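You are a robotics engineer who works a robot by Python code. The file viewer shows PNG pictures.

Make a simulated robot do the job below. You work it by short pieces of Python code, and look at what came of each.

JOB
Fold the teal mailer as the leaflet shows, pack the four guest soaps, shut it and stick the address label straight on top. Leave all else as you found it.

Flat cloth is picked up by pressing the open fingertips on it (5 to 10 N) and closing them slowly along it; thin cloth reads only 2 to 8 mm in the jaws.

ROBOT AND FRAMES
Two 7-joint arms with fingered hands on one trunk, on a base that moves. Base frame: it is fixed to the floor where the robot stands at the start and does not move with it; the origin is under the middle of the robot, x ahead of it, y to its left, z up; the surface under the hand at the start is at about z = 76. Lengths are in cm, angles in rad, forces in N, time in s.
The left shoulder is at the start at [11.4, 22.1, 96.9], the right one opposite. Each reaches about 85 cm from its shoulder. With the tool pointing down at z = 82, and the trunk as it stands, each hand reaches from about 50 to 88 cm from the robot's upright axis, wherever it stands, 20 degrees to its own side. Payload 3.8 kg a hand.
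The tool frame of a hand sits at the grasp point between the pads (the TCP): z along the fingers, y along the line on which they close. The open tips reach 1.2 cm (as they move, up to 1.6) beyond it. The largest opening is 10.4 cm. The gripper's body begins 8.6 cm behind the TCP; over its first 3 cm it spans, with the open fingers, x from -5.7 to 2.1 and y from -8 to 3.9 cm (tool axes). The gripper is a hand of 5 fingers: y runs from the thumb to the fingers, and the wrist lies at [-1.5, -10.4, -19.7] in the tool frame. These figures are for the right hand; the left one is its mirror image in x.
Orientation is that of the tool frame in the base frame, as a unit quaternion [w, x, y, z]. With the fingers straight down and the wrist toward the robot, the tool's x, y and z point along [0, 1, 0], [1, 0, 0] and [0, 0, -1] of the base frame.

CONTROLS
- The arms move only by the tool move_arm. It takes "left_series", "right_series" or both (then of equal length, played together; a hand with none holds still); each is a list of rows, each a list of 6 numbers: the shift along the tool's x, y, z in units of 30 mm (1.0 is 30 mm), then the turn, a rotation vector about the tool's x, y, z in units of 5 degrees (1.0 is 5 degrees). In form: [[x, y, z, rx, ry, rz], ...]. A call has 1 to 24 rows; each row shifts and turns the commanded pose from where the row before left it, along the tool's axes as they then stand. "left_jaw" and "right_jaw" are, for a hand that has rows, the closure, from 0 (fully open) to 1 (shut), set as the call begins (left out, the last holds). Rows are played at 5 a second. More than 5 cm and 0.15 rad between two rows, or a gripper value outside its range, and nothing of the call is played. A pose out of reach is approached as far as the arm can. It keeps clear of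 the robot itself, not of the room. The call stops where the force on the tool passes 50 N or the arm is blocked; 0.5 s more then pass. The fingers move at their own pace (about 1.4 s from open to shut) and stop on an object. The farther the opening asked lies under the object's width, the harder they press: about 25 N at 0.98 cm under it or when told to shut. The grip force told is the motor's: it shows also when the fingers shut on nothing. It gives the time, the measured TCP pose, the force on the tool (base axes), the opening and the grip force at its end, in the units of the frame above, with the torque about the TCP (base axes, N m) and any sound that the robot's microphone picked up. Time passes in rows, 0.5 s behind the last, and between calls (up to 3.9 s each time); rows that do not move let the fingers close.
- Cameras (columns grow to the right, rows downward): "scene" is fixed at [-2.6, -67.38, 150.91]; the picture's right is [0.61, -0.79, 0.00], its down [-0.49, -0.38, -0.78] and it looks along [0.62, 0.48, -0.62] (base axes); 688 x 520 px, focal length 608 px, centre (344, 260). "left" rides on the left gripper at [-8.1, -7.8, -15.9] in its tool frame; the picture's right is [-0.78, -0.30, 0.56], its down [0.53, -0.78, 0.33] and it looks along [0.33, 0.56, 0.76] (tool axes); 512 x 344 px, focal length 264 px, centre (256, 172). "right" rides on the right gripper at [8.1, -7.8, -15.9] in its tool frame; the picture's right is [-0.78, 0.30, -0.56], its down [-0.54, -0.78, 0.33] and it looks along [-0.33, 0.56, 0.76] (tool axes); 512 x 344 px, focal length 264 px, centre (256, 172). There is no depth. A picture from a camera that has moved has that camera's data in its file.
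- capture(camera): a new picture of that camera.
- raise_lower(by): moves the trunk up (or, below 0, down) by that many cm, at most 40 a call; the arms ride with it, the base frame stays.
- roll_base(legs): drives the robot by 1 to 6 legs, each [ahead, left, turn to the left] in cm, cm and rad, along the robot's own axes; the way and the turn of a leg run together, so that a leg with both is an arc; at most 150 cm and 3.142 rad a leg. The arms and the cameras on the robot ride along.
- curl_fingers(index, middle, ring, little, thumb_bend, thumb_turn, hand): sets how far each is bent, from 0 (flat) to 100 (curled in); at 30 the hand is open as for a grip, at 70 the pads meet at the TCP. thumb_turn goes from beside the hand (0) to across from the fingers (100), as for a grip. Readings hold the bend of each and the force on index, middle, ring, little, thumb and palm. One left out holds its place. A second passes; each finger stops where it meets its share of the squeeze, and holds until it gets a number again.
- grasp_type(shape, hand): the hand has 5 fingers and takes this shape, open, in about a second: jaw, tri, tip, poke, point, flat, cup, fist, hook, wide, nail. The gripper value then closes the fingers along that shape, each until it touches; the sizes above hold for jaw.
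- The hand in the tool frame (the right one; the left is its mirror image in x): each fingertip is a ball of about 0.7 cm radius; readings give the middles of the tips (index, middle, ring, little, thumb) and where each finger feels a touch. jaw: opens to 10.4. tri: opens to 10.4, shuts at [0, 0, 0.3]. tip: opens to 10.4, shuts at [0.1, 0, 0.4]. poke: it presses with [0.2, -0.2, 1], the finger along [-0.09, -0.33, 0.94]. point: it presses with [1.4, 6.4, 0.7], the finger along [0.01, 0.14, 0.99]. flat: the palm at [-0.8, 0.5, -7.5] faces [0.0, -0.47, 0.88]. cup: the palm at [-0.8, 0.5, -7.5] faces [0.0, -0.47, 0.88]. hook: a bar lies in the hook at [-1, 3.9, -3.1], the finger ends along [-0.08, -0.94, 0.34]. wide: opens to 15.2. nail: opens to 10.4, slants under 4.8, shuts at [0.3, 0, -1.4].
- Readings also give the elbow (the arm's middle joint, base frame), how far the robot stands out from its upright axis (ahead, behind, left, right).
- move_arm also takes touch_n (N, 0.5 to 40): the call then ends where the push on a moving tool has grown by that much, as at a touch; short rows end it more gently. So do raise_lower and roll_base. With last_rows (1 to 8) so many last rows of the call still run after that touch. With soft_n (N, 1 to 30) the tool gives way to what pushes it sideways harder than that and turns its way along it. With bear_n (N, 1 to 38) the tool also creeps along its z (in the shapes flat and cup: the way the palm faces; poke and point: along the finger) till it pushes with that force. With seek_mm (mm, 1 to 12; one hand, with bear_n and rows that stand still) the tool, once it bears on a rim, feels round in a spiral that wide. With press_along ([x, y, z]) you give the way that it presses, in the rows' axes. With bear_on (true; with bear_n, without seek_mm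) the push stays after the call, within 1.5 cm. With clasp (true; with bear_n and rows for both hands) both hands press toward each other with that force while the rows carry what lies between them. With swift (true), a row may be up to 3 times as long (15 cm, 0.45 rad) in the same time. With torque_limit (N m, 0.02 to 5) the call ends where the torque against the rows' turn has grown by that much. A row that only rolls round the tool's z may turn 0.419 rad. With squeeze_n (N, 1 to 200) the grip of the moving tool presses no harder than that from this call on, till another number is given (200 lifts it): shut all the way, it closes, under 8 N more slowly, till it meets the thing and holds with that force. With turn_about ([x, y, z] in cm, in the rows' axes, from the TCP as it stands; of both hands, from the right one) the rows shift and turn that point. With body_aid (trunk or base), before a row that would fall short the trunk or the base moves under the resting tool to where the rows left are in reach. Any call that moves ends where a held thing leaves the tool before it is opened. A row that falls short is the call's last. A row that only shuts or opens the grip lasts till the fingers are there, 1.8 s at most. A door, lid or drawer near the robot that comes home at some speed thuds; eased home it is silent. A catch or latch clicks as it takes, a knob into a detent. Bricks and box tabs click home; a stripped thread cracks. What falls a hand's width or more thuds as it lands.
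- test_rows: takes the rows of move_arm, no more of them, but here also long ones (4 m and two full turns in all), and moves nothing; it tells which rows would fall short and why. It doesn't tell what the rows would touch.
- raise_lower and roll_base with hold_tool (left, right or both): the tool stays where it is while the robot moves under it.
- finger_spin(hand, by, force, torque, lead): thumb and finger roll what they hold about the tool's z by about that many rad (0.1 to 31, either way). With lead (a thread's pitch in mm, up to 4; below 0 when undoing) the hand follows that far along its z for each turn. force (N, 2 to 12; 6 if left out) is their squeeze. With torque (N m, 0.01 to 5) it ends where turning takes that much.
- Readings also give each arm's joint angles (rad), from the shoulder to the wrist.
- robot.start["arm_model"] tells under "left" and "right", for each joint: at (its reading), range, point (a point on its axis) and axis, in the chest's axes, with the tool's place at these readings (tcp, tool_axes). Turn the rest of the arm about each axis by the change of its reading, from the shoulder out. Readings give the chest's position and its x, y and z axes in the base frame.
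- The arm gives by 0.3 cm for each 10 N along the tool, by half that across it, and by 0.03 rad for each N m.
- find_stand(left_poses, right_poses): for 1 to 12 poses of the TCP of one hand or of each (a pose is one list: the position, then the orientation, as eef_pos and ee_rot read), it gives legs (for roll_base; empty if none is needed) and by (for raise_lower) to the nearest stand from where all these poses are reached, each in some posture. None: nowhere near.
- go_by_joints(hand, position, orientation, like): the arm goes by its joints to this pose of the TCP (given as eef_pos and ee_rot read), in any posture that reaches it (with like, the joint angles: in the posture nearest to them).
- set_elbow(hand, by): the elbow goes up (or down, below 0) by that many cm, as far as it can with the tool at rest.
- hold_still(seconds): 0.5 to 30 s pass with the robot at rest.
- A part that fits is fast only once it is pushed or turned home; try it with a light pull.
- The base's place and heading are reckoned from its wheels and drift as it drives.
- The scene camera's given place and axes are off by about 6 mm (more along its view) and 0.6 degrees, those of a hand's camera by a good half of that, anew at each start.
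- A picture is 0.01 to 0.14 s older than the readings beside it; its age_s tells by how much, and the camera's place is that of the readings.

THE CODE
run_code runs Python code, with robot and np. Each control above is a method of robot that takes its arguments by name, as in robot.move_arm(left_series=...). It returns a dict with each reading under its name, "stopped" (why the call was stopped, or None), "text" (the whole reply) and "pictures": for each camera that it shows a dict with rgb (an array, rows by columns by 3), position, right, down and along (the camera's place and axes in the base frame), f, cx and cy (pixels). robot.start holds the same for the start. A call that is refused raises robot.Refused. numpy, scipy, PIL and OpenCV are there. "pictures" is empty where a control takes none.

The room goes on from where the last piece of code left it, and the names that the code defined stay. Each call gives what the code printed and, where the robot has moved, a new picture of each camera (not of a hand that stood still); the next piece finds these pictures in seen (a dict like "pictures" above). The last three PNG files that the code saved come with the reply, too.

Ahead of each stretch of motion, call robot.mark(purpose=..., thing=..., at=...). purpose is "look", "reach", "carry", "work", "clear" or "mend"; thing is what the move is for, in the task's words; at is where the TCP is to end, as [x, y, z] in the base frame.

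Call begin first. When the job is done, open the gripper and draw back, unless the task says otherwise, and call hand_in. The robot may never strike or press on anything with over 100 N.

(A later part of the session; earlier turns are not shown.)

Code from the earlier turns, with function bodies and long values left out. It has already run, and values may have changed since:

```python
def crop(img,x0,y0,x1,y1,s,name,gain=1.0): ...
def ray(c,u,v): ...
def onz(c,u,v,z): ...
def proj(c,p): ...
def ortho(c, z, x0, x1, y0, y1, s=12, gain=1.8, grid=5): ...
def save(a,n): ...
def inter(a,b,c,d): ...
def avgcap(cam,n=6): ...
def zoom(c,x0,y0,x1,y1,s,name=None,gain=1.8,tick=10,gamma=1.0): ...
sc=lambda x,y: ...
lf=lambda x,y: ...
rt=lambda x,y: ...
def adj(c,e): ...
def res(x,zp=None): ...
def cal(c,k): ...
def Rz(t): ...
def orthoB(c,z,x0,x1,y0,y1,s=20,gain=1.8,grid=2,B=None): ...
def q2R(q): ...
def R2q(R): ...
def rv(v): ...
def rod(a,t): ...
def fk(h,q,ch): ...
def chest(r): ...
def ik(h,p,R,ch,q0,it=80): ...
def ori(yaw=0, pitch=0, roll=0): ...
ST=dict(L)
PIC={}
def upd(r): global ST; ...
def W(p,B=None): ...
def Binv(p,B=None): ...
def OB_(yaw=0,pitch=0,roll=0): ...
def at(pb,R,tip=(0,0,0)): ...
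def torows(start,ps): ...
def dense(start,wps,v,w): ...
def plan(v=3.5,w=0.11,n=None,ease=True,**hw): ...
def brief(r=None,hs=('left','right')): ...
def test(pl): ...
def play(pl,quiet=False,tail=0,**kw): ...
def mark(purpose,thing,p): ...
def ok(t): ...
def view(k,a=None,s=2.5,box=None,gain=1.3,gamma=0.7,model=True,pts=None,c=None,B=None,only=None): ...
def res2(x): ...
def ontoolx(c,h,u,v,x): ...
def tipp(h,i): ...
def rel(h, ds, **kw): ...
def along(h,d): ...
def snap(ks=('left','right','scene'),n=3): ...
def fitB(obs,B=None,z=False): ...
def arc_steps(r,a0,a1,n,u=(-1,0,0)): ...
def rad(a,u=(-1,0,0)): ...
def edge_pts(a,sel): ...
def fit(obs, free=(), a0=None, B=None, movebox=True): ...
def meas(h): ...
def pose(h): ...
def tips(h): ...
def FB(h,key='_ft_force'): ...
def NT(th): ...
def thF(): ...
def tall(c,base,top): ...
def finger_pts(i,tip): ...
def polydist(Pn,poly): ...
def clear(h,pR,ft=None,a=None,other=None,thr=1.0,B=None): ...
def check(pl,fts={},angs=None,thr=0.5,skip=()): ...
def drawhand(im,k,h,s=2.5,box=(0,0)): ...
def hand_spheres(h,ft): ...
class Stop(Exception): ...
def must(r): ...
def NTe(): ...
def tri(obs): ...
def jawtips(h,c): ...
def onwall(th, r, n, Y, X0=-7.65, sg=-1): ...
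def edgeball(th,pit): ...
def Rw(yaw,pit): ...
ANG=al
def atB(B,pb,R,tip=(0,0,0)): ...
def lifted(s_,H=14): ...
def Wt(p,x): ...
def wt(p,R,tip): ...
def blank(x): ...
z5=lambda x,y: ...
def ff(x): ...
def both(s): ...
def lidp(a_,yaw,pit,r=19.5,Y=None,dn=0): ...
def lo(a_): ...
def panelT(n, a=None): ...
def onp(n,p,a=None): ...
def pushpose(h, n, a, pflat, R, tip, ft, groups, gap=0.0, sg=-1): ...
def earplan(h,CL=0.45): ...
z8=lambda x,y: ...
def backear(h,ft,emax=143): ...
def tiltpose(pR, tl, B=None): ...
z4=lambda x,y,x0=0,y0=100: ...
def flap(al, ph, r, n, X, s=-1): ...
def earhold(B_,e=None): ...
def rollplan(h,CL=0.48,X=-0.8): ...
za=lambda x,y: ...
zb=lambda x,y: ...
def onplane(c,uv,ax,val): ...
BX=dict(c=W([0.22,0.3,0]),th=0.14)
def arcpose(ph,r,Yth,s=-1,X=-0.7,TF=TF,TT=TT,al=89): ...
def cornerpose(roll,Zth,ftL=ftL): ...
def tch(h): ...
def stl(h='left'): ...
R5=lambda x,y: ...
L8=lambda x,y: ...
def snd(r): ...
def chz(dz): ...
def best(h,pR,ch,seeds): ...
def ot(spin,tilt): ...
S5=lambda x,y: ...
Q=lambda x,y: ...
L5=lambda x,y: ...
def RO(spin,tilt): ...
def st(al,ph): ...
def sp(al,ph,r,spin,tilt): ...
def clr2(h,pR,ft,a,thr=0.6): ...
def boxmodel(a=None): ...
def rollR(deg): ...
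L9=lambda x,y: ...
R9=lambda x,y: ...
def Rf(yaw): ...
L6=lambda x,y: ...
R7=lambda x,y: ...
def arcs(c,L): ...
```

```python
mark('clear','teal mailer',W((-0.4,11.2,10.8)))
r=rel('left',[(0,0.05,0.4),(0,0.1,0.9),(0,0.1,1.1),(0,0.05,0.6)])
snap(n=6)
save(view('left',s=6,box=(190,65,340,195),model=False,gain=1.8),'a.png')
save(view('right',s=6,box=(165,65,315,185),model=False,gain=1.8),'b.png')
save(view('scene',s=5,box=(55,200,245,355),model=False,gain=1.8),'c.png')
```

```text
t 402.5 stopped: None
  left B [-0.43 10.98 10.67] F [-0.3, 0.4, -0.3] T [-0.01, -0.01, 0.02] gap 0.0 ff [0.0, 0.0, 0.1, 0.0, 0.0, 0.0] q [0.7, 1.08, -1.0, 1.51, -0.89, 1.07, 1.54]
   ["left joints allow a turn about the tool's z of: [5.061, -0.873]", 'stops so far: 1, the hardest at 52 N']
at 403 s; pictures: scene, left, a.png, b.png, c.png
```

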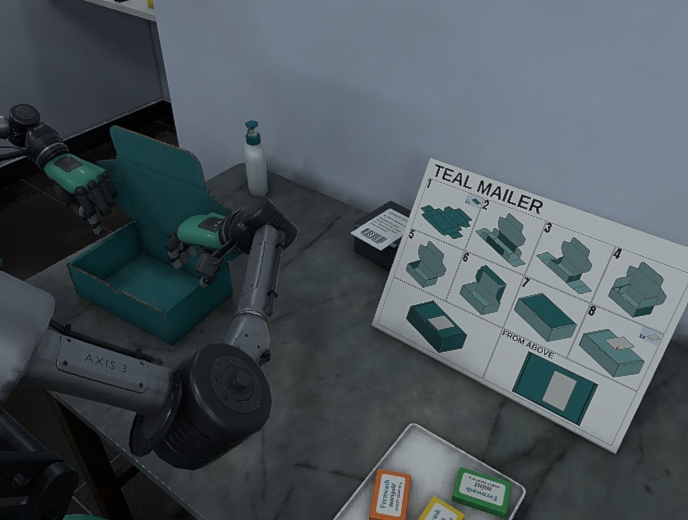

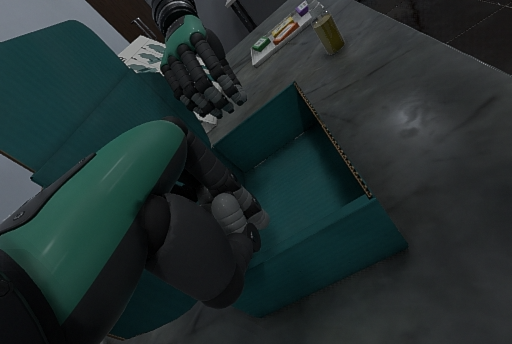

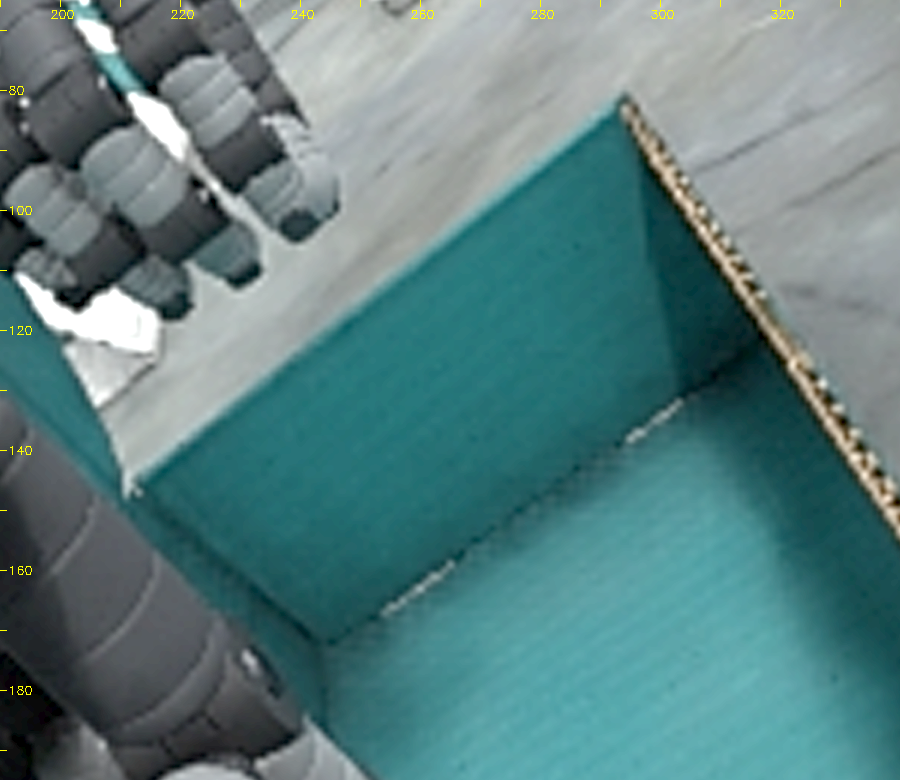

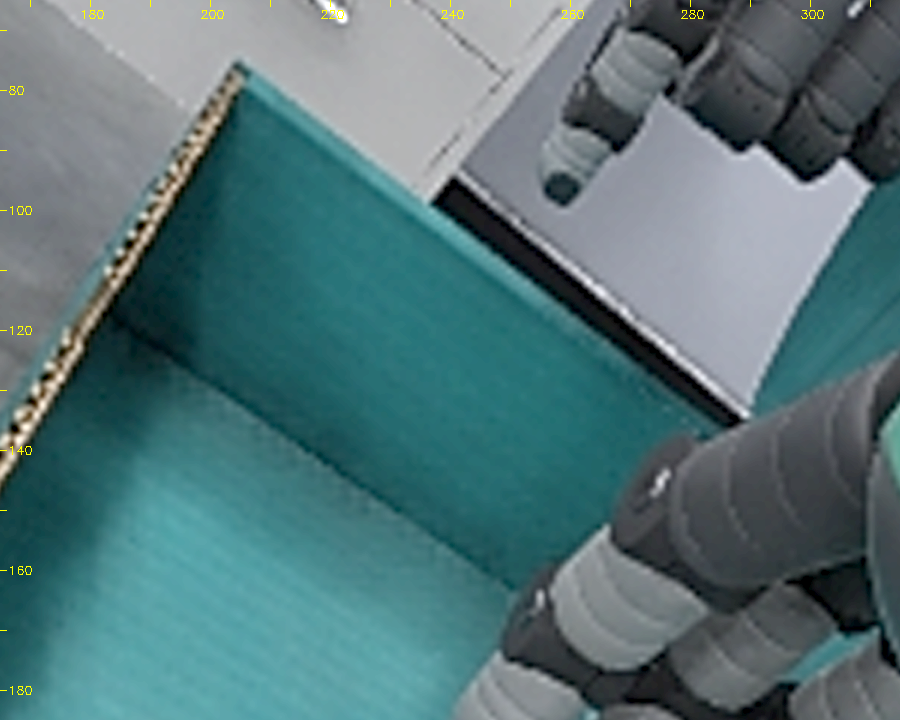

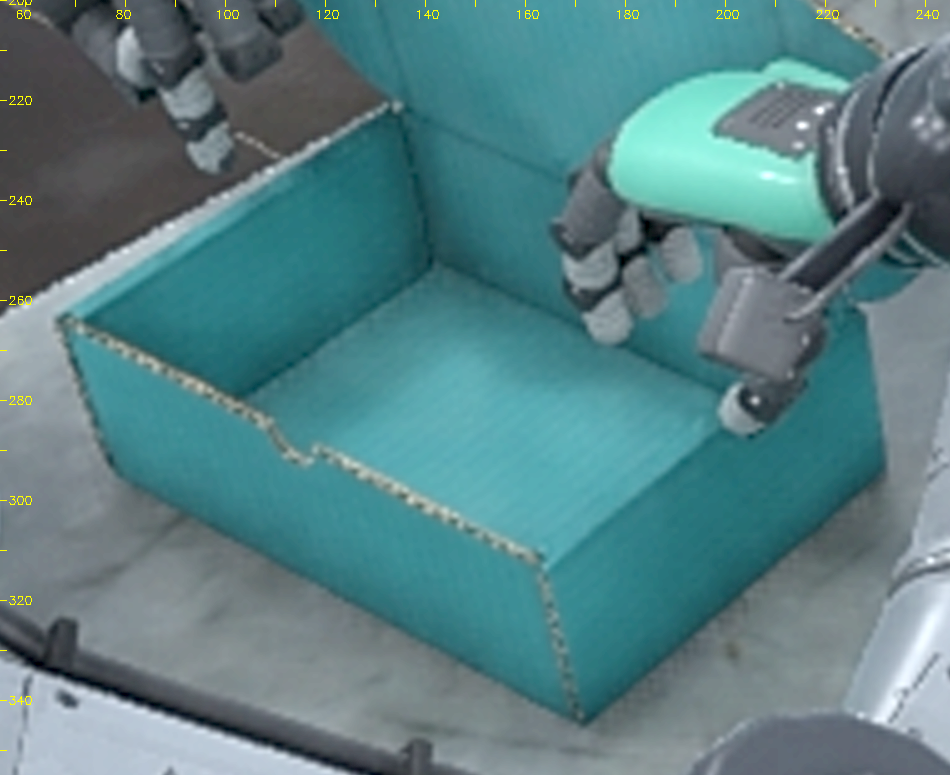

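```python
save(view('right',s=6,box=(80,175,230,315),model=False,gain=1.8),'a.png')
save(view('left',s=6,box=(290,170,440,300),model=False,gain=1.8),'b.png')
save(view('right',s=4,box=(290,0,512,230),model=False,gain=1.5),'c.png')
```

```text
at 403 s; pictures: a.png, b.png, c.png
```

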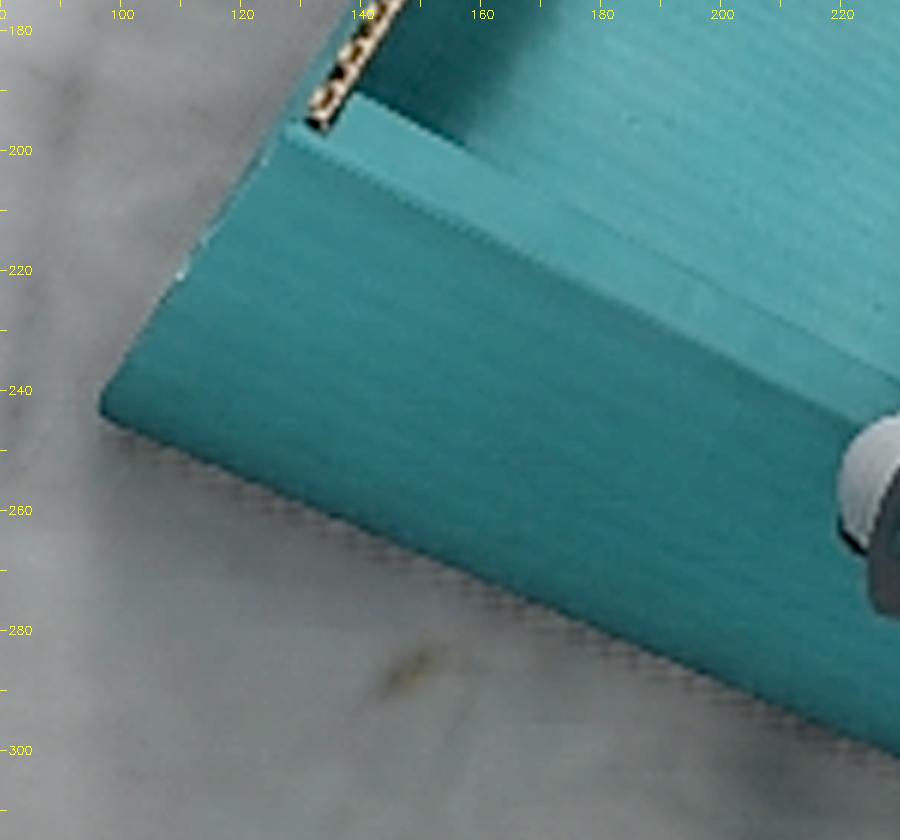

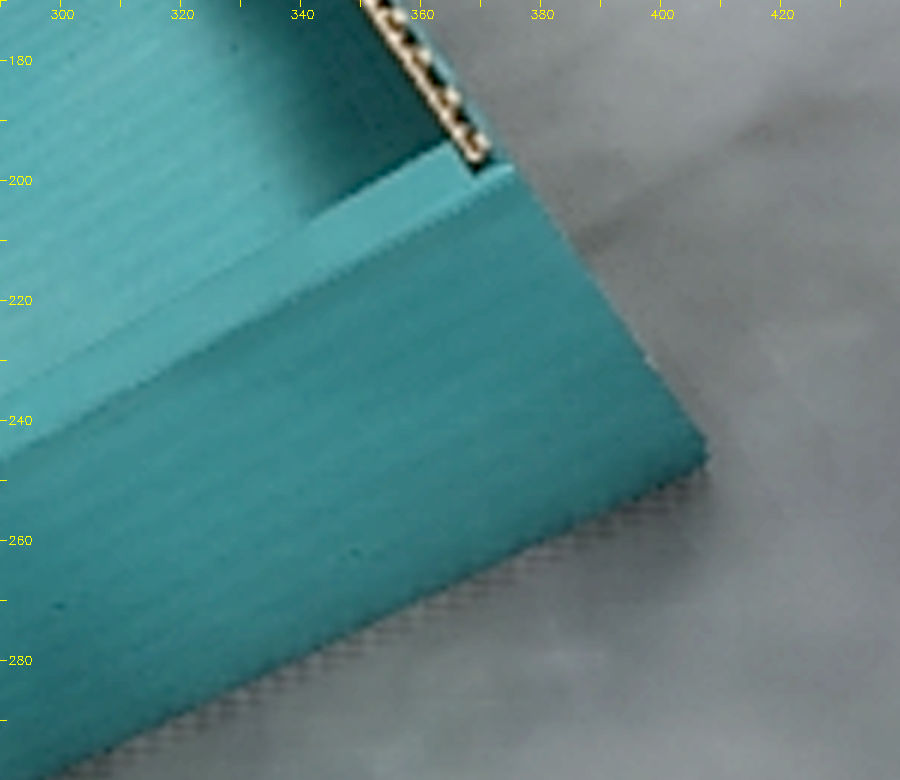

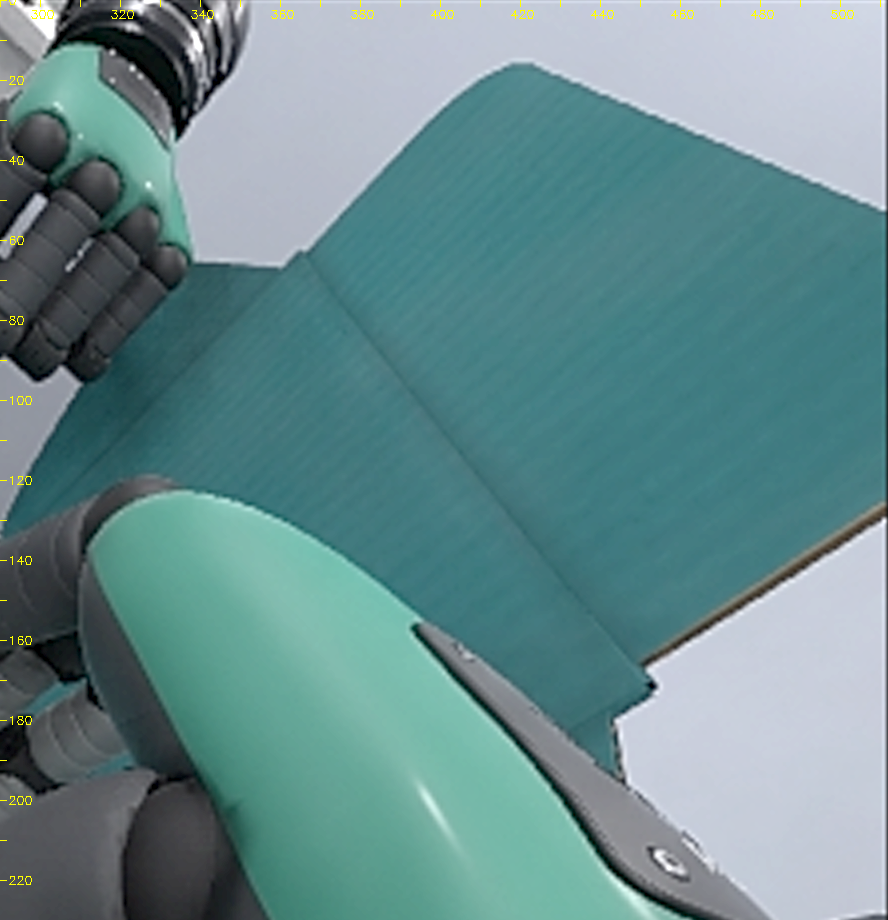

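```python
def zz(o,s,x,y): return (o[0]+x/s,o[1]+y/s)
cR,cL,cS=PIC['right'],PIC['left'],PIC['scene']
def pr(n,c,uv,z): print(n,np.round(Binv(onz(c,uv[0],uv[1],z)),2))
o=(80,175)
pr('R bottom corner',cR,zz(o,6,100,415),76.12); pr('R bottom edge',cR,zz(o,6,899,757),76.12)
pr('R top outer corner',cR,zz(o,6,287,125),83.73); pr('R top outer',cR,zz(o,6,855,425),83.73); pr('R top inner',cR,zz(o,6,358,93),83.73); pr('R top inner',cR,zz(o,6,899,380),83.73)
pr('R Fwall end',cR,zz(o,6,318,125),83.65)
o=(290,170)
pr('L bottom corner',cL,zz(o,6,708,462),76.12); pr('L bottom edge',cL,zz(o,6,45,778),76.12)
pr('L top outer corner',cL,zz(o,6,515,170),83.73); pr('L top outer',cL,zz(o,6,0,462),83.73); pr('L top inner',cL,zz(o,6,445,142),83.73); pr('L top inner',cL,zz(o,6,0,402),83.73)
pr('L Fwall end',cL,zz(o,6,478,162),83.65)
print('tri FR top',Binv(tri([(cR,zz((80,175),6,318,125)),(cL,zz((190,65),6,626,100)),(cS,zz((55,200),5,541,555))])))
print('tri FL top',Binv(tri([(cL,zz((290,170),6,478,162)),(cR,zz((165,65),6,236,76)),(cS,zz((55,200),5,66,322))])))
o=(190,65)
for uv in [(380,618),(455,563),(625,445),(685,398),(328,645)]: pr('tabline',cL,zz(o,6,*uv),76.28)
o=(165,65)
for uv in [(125,322),(510,592)]: pr('left inner bottom',cR,zz(o,6,*uv),76.28)
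```

```text
R bottom corner [ -7.31 -12.3   -0.16]
R bottom edge [  6.43 -12.06  -0.16]
R top outer corner [ -7.48 -12.38   7.45]
R top outer [  0.4  -12.35   7.45]
R top inner [ -7.01 -11.5    7.45]
R top inner [  0.91 -11.35   7.45]
R Fwall end [ -7.19 -12.12   7.37]
L bottom corner [-7.77 11.76 -0.16]
L bottom edge [ 3.23 12.   -0.16]
L top outer corner [-7.96 11.89  7.45]
L top outer [-0.98 12.1   7.45]
L top inner [-7.47 11.08  7.45]
L top inner [-1.17 11.28  7.45]
L Fwall end [-7.66 11.49  7.37]
tri FR top [ -7.16 -11.94   7.32]
tri FL top [-7.71 11.3   7.14]
tabline [  6.04 -11.03   0.  ]
tabline [  3.39 -11.16   0.  ]
tabline [ -2.22 -11.17   0.  ]
tabline [ -4.14 -11.39   0.  ]
tabline [  7.9  -11.41   0.  ]
left inner bottom [-6.63 11.06  0.  ]
left inner bottom [ 5.94 10.91  0.  ]
at 403 s; pictures: none, as the robot has not moved
```

```python
BX=dict(c=W((0.2,-0.12,0)),th=BX['th']+0.021); print(BX)
R=OB_(90,14); tp=tipp('right',1); print(tp, ST['right_fingertips'])
g=at((0.3,-11.5,8.6),R,tp)
mark('work','teal mailer',at((0.3,-11.5,8.1),R,tp)[0])
pl=plan(v=1.6,right=[g]); print(len(pl['right']))
r=play(pl)
print(tips('right'))
r=upd(robot.move_arm(right_series=[[0.]*6]*6,bear_n=22,press_along=along('right',(0,0,-1)))); brief(r,('right',)); print(snd(r))
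print(tips('right'),tch('right'))
snap(n=4)
save(view('left',s=6,box=(190,65,340,195),model=False,gain=1.8),'a.png')
save(view('right',s=2),'b.png')
```

```text
{'c': array([44.22, 10.73, 76.28]), 'th': np.float64(0.08321860452569951)}
[-1.01  2.7   0.46] [[0.61, 2.69, 0.38], [-1.01, 2.7, 0.46], [-2.77, 2.75, 0.15], [-4.21, 2.87, -1.16], [-0.08, -2.76, 0.31]]
4
t 404.3 stopped: None
  right B [ -0.84 -14.21   8.58] F [0.6, -0.2, -0.4] T [-0.01, 0.0, 0.01] gap 4.03 ff [0.0, 0.0, 0.1, 0.0, 0.0, 0.0] q [0.7, 0.56, -0.89, 1.44, 1.66, -1.14, -1.24]
   ["right joints allow a turn about the tool's z of: [2.967, -2.094]", 'stops so far: 1, the hardest at 52 N']
[[ -1.46 -11.51   8.87]
 [  0.16 -11.48   8.78]
 [  1.92 -11.5    9.09]
 [  3.37 -11.69  10.38]
 [ -0.76 -16.81   7.61]]
t 405.9 stopped: None
  right B [ -0.72 -13.93   6.99] F [-2.4, -1.4, 21.4] T [0.57, -0.05, 0.11] gap 4.06 ff [1.4, 21.2, 0.0, 0.1, 0.0, 0.0] q [0.68, 0.54, -0.88, 1.4, 1.68, -1.13, -1.3]
   ['left_mean force: [0.13, 0.06, -0.16]', 'right_mean force: [-1.83, -0.78, 13.03]', 'right_touch: [[0.62, 2.65, 0.98], [-0.79, 2.36, 0.99], -, -, -]', "right joints allow a turn about the tool's z of: [3.142, -2.094]", 'stops so far: 1, the hardest at 52 N']
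None
[[ -1.39 -11.34   7.96]
 [  0.32 -11.32   8.01]
 [  1.99 -11.32   8.22]
 [  3.42 -11.55   9.53]
 [ -0.65 -16.6    6.57]] [[-1.39, -11.22, 7.37], [0.02, -11.48, 7.29], None, None, None]
at 406 s; pictures: scene, right, a.png, b.png
```

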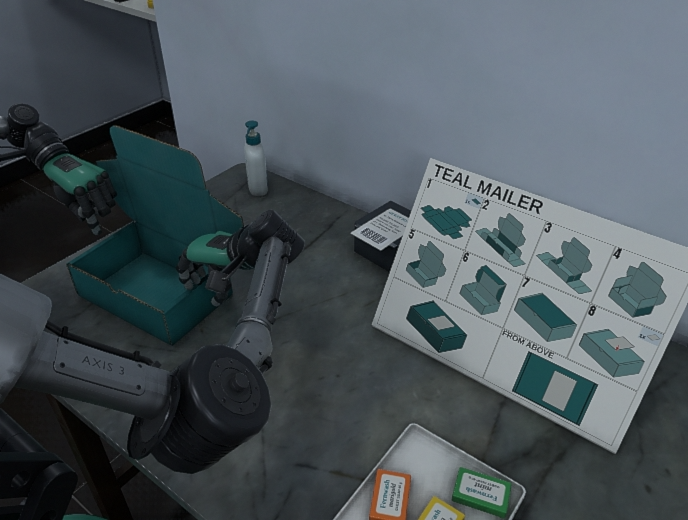

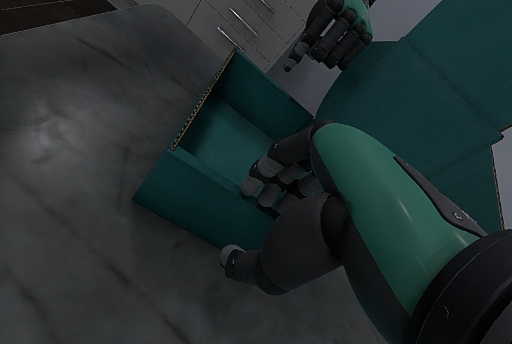

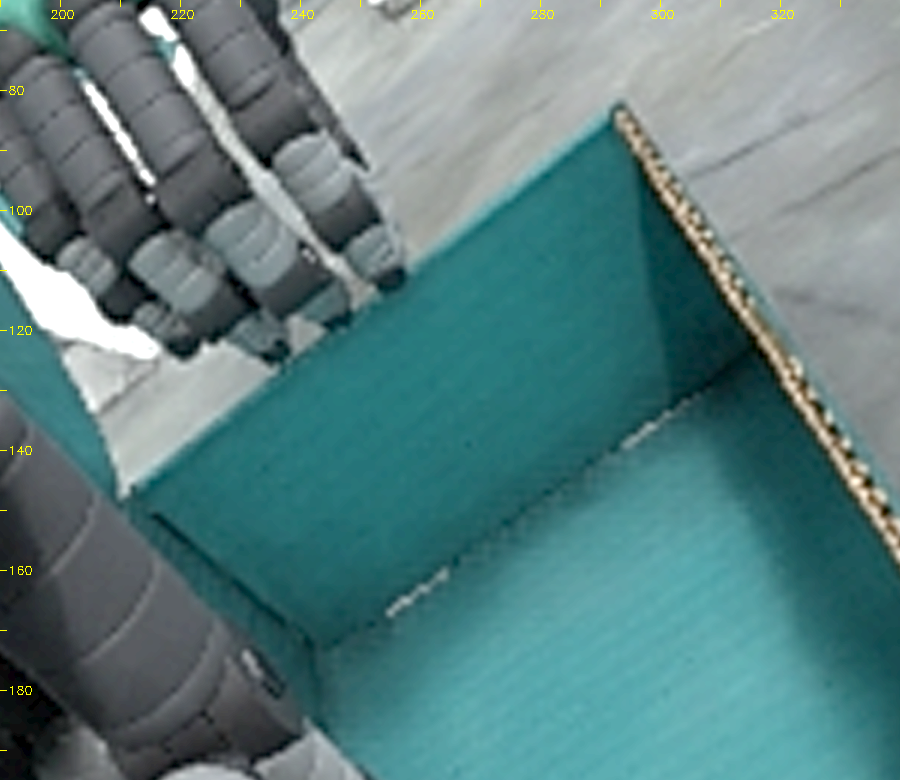

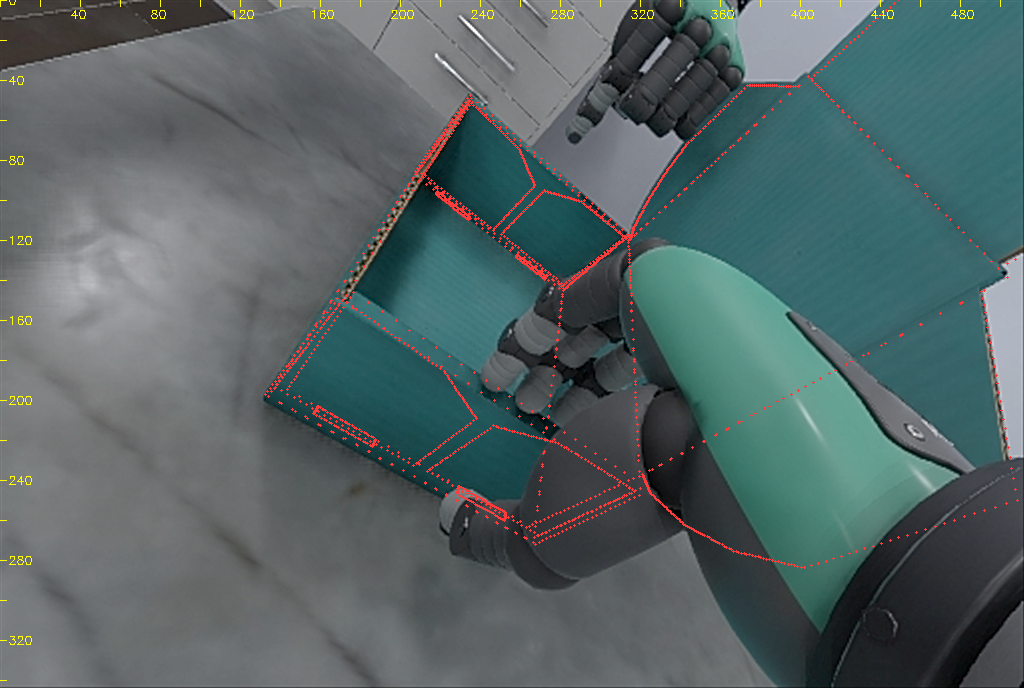

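```python
snap(('scene','left'),n=8)
save(view('scene',s=5,box=(330,410,540,520),model=False,gain=1.1,gamma=0.9),'a.png')
save(view('left',s=10,box=(240,0,350,80),model=False,gain=1.1,gamma=0.9),'b.png')
```

```text
at 406 s; pictures: a.png, b.png
```

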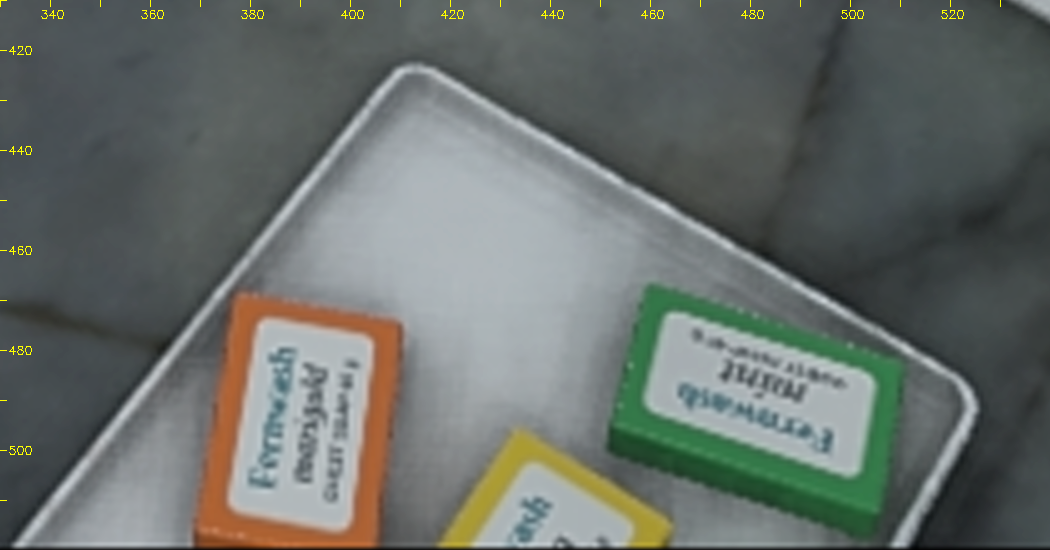

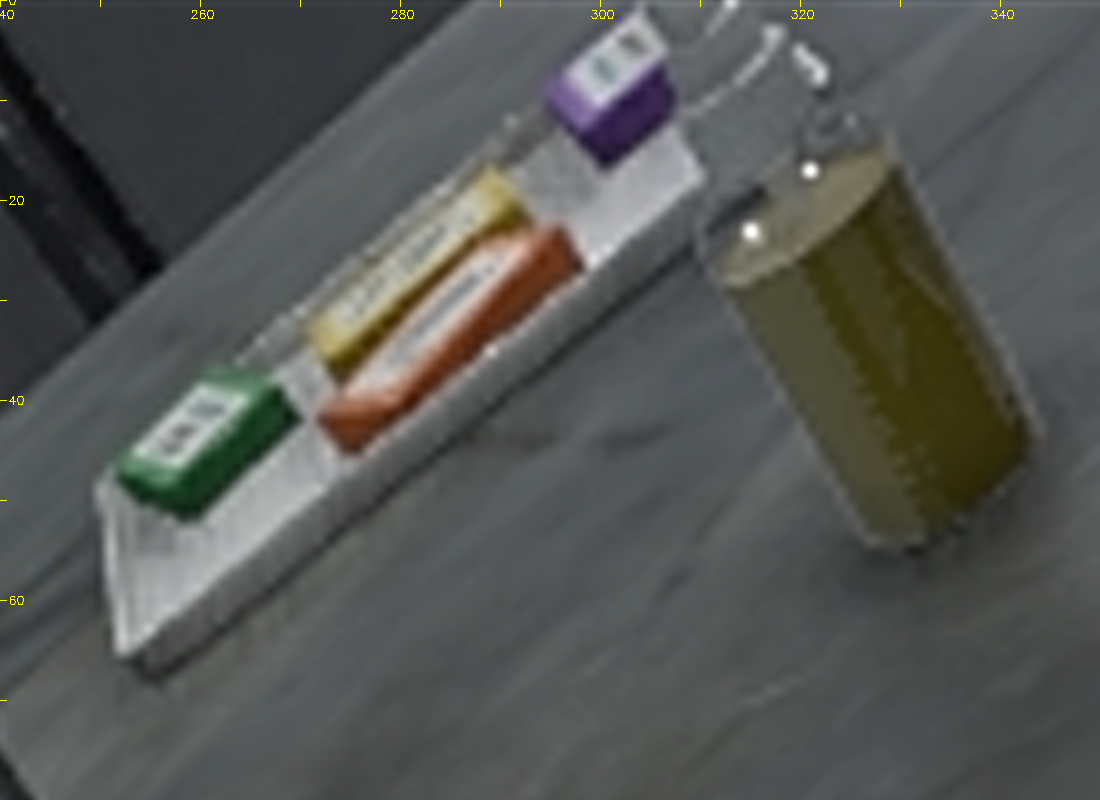

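```python
cS,cL=PIC['scene'],PIC['left']; o=(330,410)
G=[(648,283),(908,360),(878,512),(609,424)]; O=[(236,292),(403,322),(379,551),(196,527)]; Y=[(519,428),(673,523),(441,548)]
for z in (78.0,78.5):
  for n,P in (('green',G),('orange',O),('yellow',Y)):
    Pw=np.array([onz(cS,*zz(o,5,*p),z) for p in P]); print(z,n,np.round(Pw[:,:2],2).tolist(),np.round(np.linalg.norm(np.roll(Pw,-1,0)-Pw,axis=1),2))
# height from green's side
a=onz(cS,*zz(o,5,609,424),78.4)
for dz in (1.5,1.8,2.0,2.2): print(dz,(proj(cS,a-[0,0,dz])-o)*5)
print('tray',[np.round(onz(cS,*zz(o,5,*p),77.4),2) for p in [(408,58),(985,392),(15,545),(897,545)]])
o2=(240,0)
print('tri green',tri([(cS,zz(o,5,648,283)),(cL,zz(o2,10,160,487))]),tri([(cS,zz(o,5,609,424)),(cL,zz(o2,10,277,383))]))
for n,p in (('pur',[(545,95),(580,128),(665,58),(638,8)]),('yel',[(305,330),(322,360),(520,203),(493,165)]),('gre',[(115,462),(160,487),(277,383),(220,368)])):
    print(n,[np.round(onz(cL,*zz(o2,10,*q_),78.4)[:2],1).tolist() for q_ in p])
print(ST['text'][-1500:])
```

```text
78.0 green [[45.05, -51.81], [47.16, -58.41], [42.74, -59.63], [40.76, -53.0]] [6.93 4.58 6.92 4.45]
78.0 orange [[38.1, -43.08], [40.04, -47.15], [34.23, -50.08], [31.98, -46.06]] [4.51 6.51 4.61 6.8 ]
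78.0 yellow [[39.25, -51.19], [39.34, -55.62], [35.23, -51.28]] [4.43 5.97 4.02]
78.5 green [[44.72, -51.92], [46.82, -58.48], [42.43, -59.68], [40.46, -53.1]] [6.88 4.55 6.87 4.42]
78.5 orange [[37.82, -43.25], [39.75, -47.29], [33.98, -50.2], [31.75, -46.21]] [4.48 6.47 4.58 6.75]
78.5 yellow [[38.96, -51.3], [39.05, -55.7], [34.98, -51.39]] [4.4  5.93 3.99]
1.5 [602.54 455.42]
1.8 [601.24 461.6 ]
2.0 [600.38 465.7 ]
2.2 [599.52 469.79]
tray [array([ 47.79, -42.53,  77.4 ]), array([ 47.93, -60.36,  77.4 ]), array([ 29.11, -42.5 ,  77.4 ]), array([ 42.58, -60.33,  77.4 ])]
tri green [ 45.48 -51.79  78.07] [ 41.14 -52.97  77.94]
pur [[30.8, -57.0], [30.6, -51.3], [27.9, -51.1], [27.4, -57.6]]
yel [[40.0, -54.4], [39.8, -50.3], [33.0, -49.3], [33.0, -54.6]]
gre [[47.3, -57.5], [45.8, -51.3], [41.3, -51.7], [43.0, -57.8]]
.003]
left_ft_force: [0.9, -0.3, 0.4]
left_mean force: [0.13, 0.06, -0.16]
left_torque: [-0.02, -0.01, 0.02]
left_finger_gap: 0.0
left_gripper_force: 0.1
left_shape: poke
left_bend: [71.0, 93.0, 95.0, 96.0, 100.0, 100.0]
left_finger forces: [0.1, 0.0, 0.0, 0.0, 0.0, 0.0]
left_fingertips: [[-0.2, 0.05, 0.33], [0.86, -0.29, -4.71], [2.52, -0.62, -5.62], [3.71, -0.78, -6.2], [-0.5, -0.27, -4.08]]
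left_joint angles: [0.698, 1.082, -0.995, 1.504, -0.888, 1.068, 1.539]
left_elbow: [13.6, 46.65, 112.34]
right_eef_pos: [44.63, -3.31, 83.89]
right_ee_rot: [-0.002, -0.045, 0.99, 0.135]
right_ft_force: [-2.4, -1.4, 21.4]
right_mean force: [-1.83, -0.78, 13.03]
right_torque: [0.57, -0.05, 0.11]
right_finger_gap: 4.06
right_gripper_force: 0.0
right_shape: jaw
right_bend: [55.0, 56.0, 54.0, 55.0, 55.0, 100.0]
right_finger forces: [1.4, 21.2, 0.0, 0.1, 0.0, 0.0]
right_fingertips: [[0.61, 2.69, 0.38], [-1.1, 2.71, 0.35], [-2.77, 2.75, 0.15], [-4.21, 2.87, -1.16], [-0.08, -2.76, 0.31]]
right_touch: [[0.62, 2.65, 0.98], [-0.79, 2.36, 0.99], -, -, -]
right_joint angles: [0.684, 0.541, -0.88, 1.403, 1.676, -1.127, -1.295]
right_elbow: [19.8, -35.3, 104.09]
right joints allow a turn about the tool's z of: [3.142, -2.094]
trunk travel left (down, up): [-31.5, 14.1]
robot x, y, heading: [0.07, 0.06, -0.001]
stands out: [52.3, 31.6, 53.7, 43.2]
chest position: [-1.68, -0.14, 124.35]
chest axes: [[0.9986, 0.0, -0.052], [0.0, 1.0, 0.0001], [0.052, -0.0001, 0.9986]]
stops so far: 1, the hardest at 52 N
at 406 s; pictures: none, as the robot has not moved
```

```python
PT={'right':np.array([1.4,6.3,0.0]),'left':np.array([-1.4,6.3,0.0])}
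RLw=OB_(-30,50)
gL=at((8.0,21.5,17.5),RLw,PT['left'])
pL,RL=pose('left'); pR_,RR=pose('right')
wL=[at((-1.5,16.5,14.5),OB_(-68,30)),gL]
GC=np.array([43.93,-55.71,77.4]); Rg=ori(17.7)
wR=[(pR_+[0,-0.3,3.0],RR),(np.array([43.0,-15,89.5]),ori(78,10)),(np.array([42.8,-42,89.0]),ori(35,3)),(GC+[-0.2,0.4,8.5],Rg)]
pl=plan(v=4.0,w=0.11,left=wL,right=wR); test(pl); check(pl,thr=1.2)
print(Binv(gL[0]))
```

```text
test 16 rows: every row is in reach
left fingertips at the last pose, as now bent (base frame): [[47.6, 35.6, 88.7], [44.3, 38.3, 91.6], [44.2, 40.1, 91.9], [44.2, 41.5, 92.3], [44.2, 36.7, 91.3]]
right fingertips at the last pose, as now bent (base frame): [[46.0, -54.2, 85.4], [46.5, -55.8, 85.6], [47.2, -57.3, 85.8], [47.8, -58.7, 87.1], [41.1, -56.4, 85.6]]
check left {}
check right {}
[ 5.19 24.74 12.67]
at 406 s; pictures: scene
```

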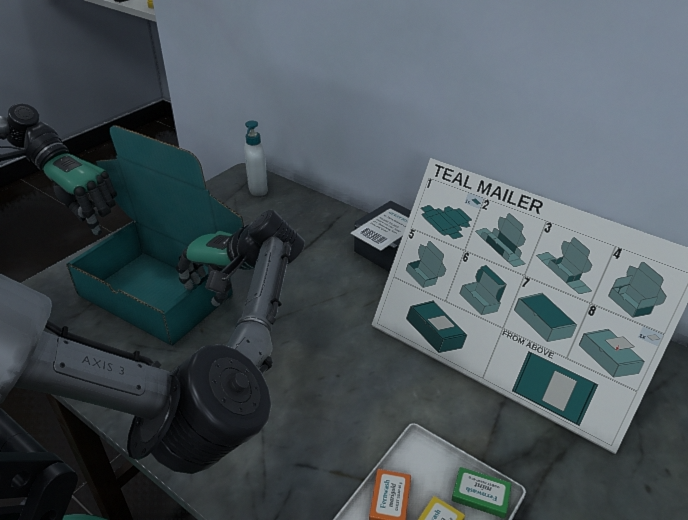

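```python
mark('reach','guest soap (green)',GC)
r=must(play(pl,right_jaw=0.45))
r=upd(robot.grasp_type(shape='tri',hand='right')); print(ST['right_fingertips'],ST['right_bend'],ST['right_finger_gap'])
snap(n=4)
save(view('right',s=2.5,model=False,gain=1.1,gamma=0.8),'a.png'); save(view('left',s=2),'b.png')
```

```text
t 409.7 stopped: None
  left B [ 5.25 24.74 12.63] F [-0.5, -1.0, -0.7] T [-0.01, -0.01, 0.01] gap 0.0 ff [0.0, 0.0, 0.0, 0.0, 0.0, 0.1] q [0.01, 1.36, -0.72, 1.64, 0.96, 0.68, 0.2]
  right B [ -6.02 -66.11   9.48] F [0.6, 0.3, 0.0] T [-0.03, -0.02, 0.01] gap 5.71 ff [0.1, 0.1, 0.0, 0.1, 0.0, 0.0] q [0.2, 1.44, -0.55, 1.31, 2.05, -0.64, -0.85]
   ["left joints allow a turn about the tool's z of: [4.189, -1.396]", "right joints allow a turn about the tool's z of: [0.175, -0.873]", 'stops so far: 1, the hardest at 52 N']
[[0.94, 5.91, 0.28], [-0.89, 5.77, 0.4], [-2.44, -0.65, -4.99], [-3.6, -0.86, -5.64], [0.04, -5.94, 0.18]] [30.0, 31.0, 92.0, 93.0, 30.0, 98.0] 10.36
at 411 s; pictures: scene, right, left, a.png, b.png
```

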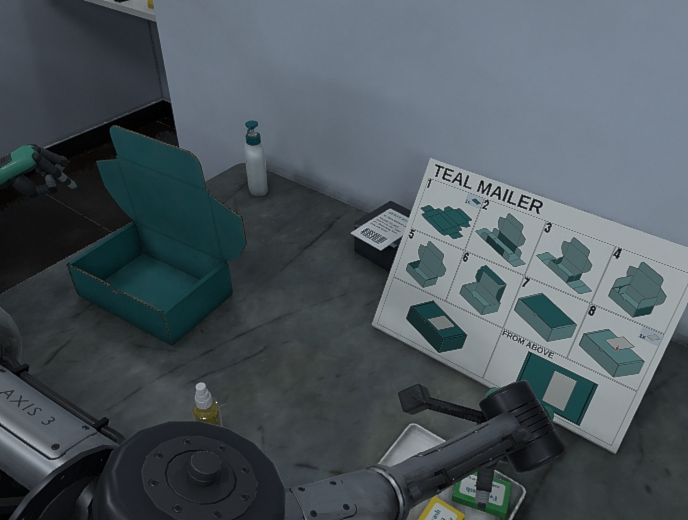

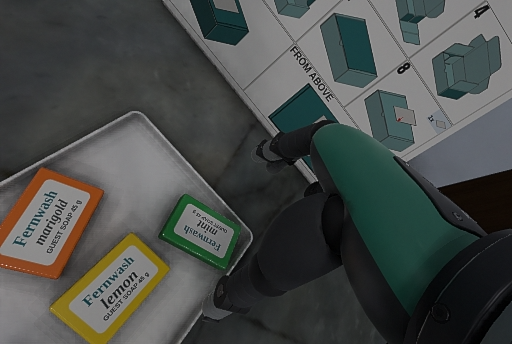

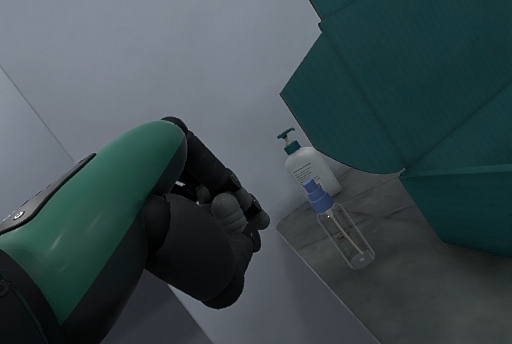

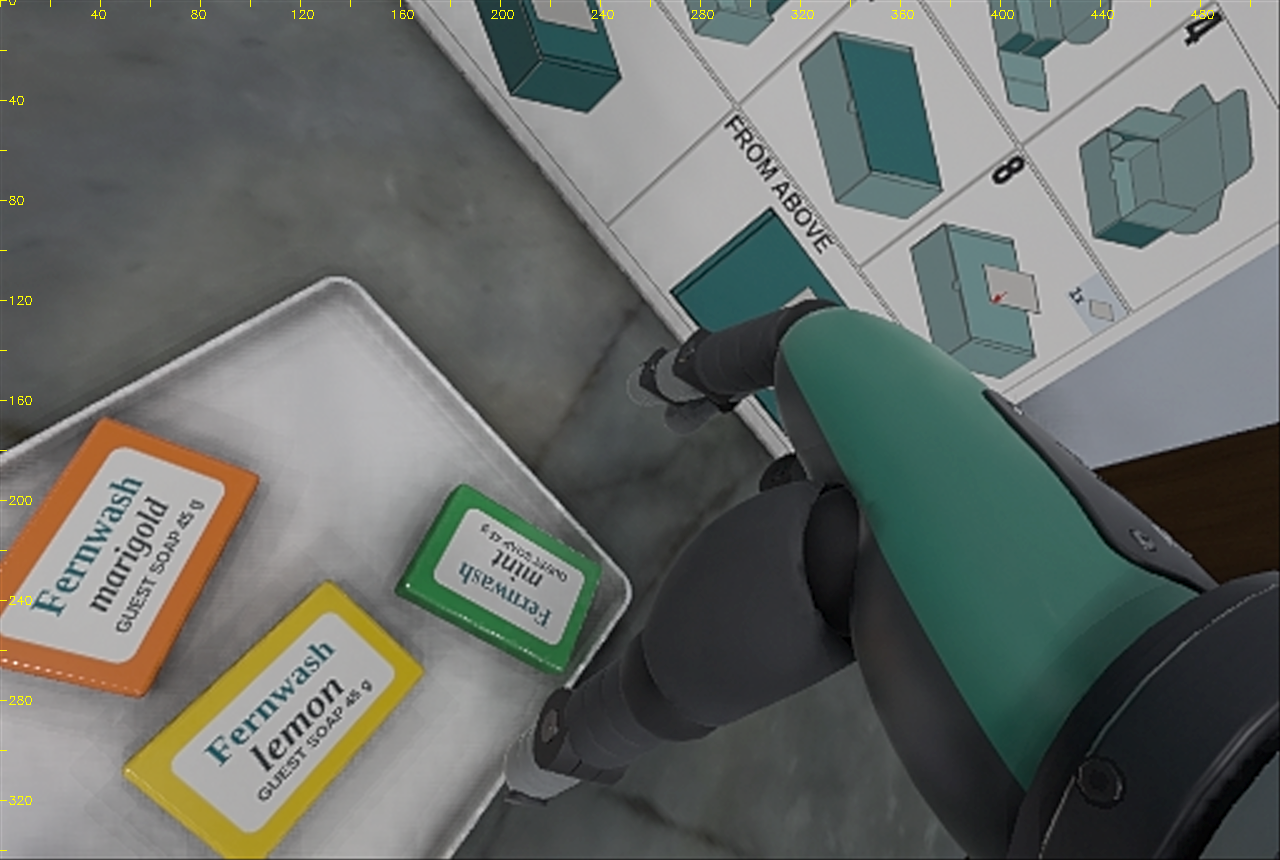

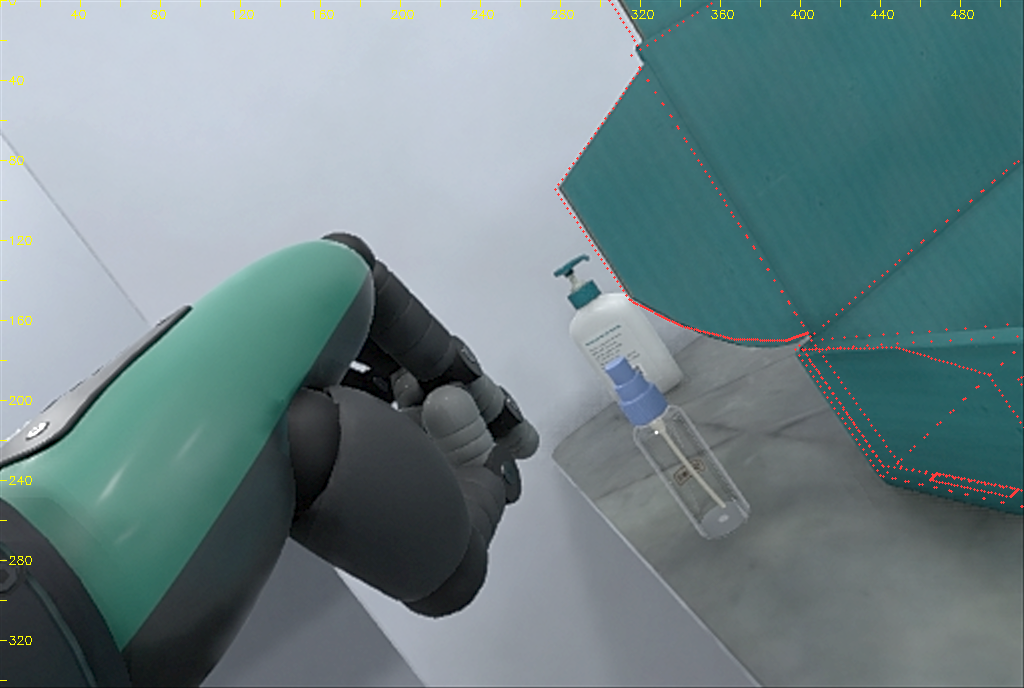

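```python
cR=PIC['right']; cR0=cR
Gr=[(459,484),(602,566),(563,670),(398,587)]; Or=[(103,418),(260,478),(143,694)]; Yr=[(329,582),(425,670),(124,770)]
o=(330,410)
for n,A,B_ in (('green',G,Gr),('orange',O[:3],Or),('yellow',Y[:2],Yr[:2])):
    print(n,[np.round(tri([(cS,zz(o,5,*a)),(cR,Q(*b))]),2).tolist() for a,b in zip(A,B_)])
for n,B_ in (('green',Gr),('orange',Or),('yellow',Yr)):
    Pw=np.array([onz(cR,*Q(*p),78.1) for p in B_]); print(n,np.round(Pw[:,:2],2).tolist(),np.round(np.linalg.norm(np.roll(Pw,-1,0)-Pw,axis=1),2))
print('tray corners',np.round(tri([(cS,zz(o,5,414,63)),(cR,Q(340,277))]),2),np.round(tri([(cS,zz(o,5,976,400)),(cR,Q(631,595))]),2))
for p in [(400,335),(560,512),(590,648),(460,845),(100,408)]: print(np.round(onz(cR,*Q(*p),77.3),2))
print([(j['range']) for j in robot.start['arm_model']['right']['joints']] if 'joints' in robot.start['arm_model']['right'] else robot.start['arm_model']['right'].keys())
```

```text
green [[45.4, -51.66, 77.39], [47.53, -58.35, 77.47], [43.04, -59.62, 77.66], [40.97, -52.88, 77.58]]
orange [[38.28, -42.95, 77.67], [40.24, -47.06, 77.67], [34.07, -50.08, 78.26]]
yellow [[39.47, -51.11, 77.63], [39.62, -55.56, 77.56]]
green [[45.03, -51.61], [47.2, -58.15], [42.95, -59.49], [40.79, -52.8]] [6.9  4.46 7.03 4.41]
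orange [[38.21, -43.05], [40.12, -47.11], [34.04, -50.01]] [4.49 6.74 8.11]
yellow [[39.36, -51.1], [39.52, -55.47], [32.61, -51.21]] [4.37 8.12 6.76]
tray corners [ 47.13 -42.95  78.33] [ 47.69 -60.27  77.3 ]
[ 47.94 -45.61  77.3 ]
[ 47.9  -55.43  77.3 ]
[ 44.69 -60.18  77.3 ]
[ 36.63 -60.52  77.3 ]
[ 38.49 -42.5   77.3 ]
dict_keys(['at', 'range', 'point', 'axis', 'slides', 'tcp', 'tool_axes'])
at 411 s; pictures: none, as the robot has not moved
```

```python
GC=np.array([44.1,-55.57,77.55]); Rg=ori(17.9); gp=GC+Rg[:,0]*1.5
mark('reach','guest soap (green)',gp)
pl=plan(v=1.8,right=[(gp+[0,0,1.7],Rg)]); r=must(play(pl,right_jaw=0.51))
snap(('right',),n=4); cR=PIC['right']
p,R=meas('right'); print(p,ST['right_fingertips'],ST['right_finger_gap'])
save(view('right',s=5,box=(150,120,330,300),model=False,gain=1.2,gamma=0.8),'a.png')
```

```text
t 412.1 stopped: None
  right B [ -5.93 -64.58   3.12] F [0.4, 0.4, 0.3] T [-0.01, 0.04, -0.01] gap 5.12 ff [0.0, 0.0, 0.0, 0.0, 0.0, 0.1] q [0.21, 1.27, -0.56, 1.21, 1.98, -0.6, -0.92]
   ["right joints allow a turn about the tool's z of: [0.175, -0.698]", 'stops so far: 1, the hardest at 52 N']
[ 43.68 -54.12  79.4 ] [[0.82, 3.18, 0.42], [-0.87, 3.19, 0.4], [-2.48, -0.67, -5.51], [-3.61, -0.83, -6.22], [-0.02, -3.46, 0.33]] 5.12
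at 412 s; pictures: scene, right, a.png
```

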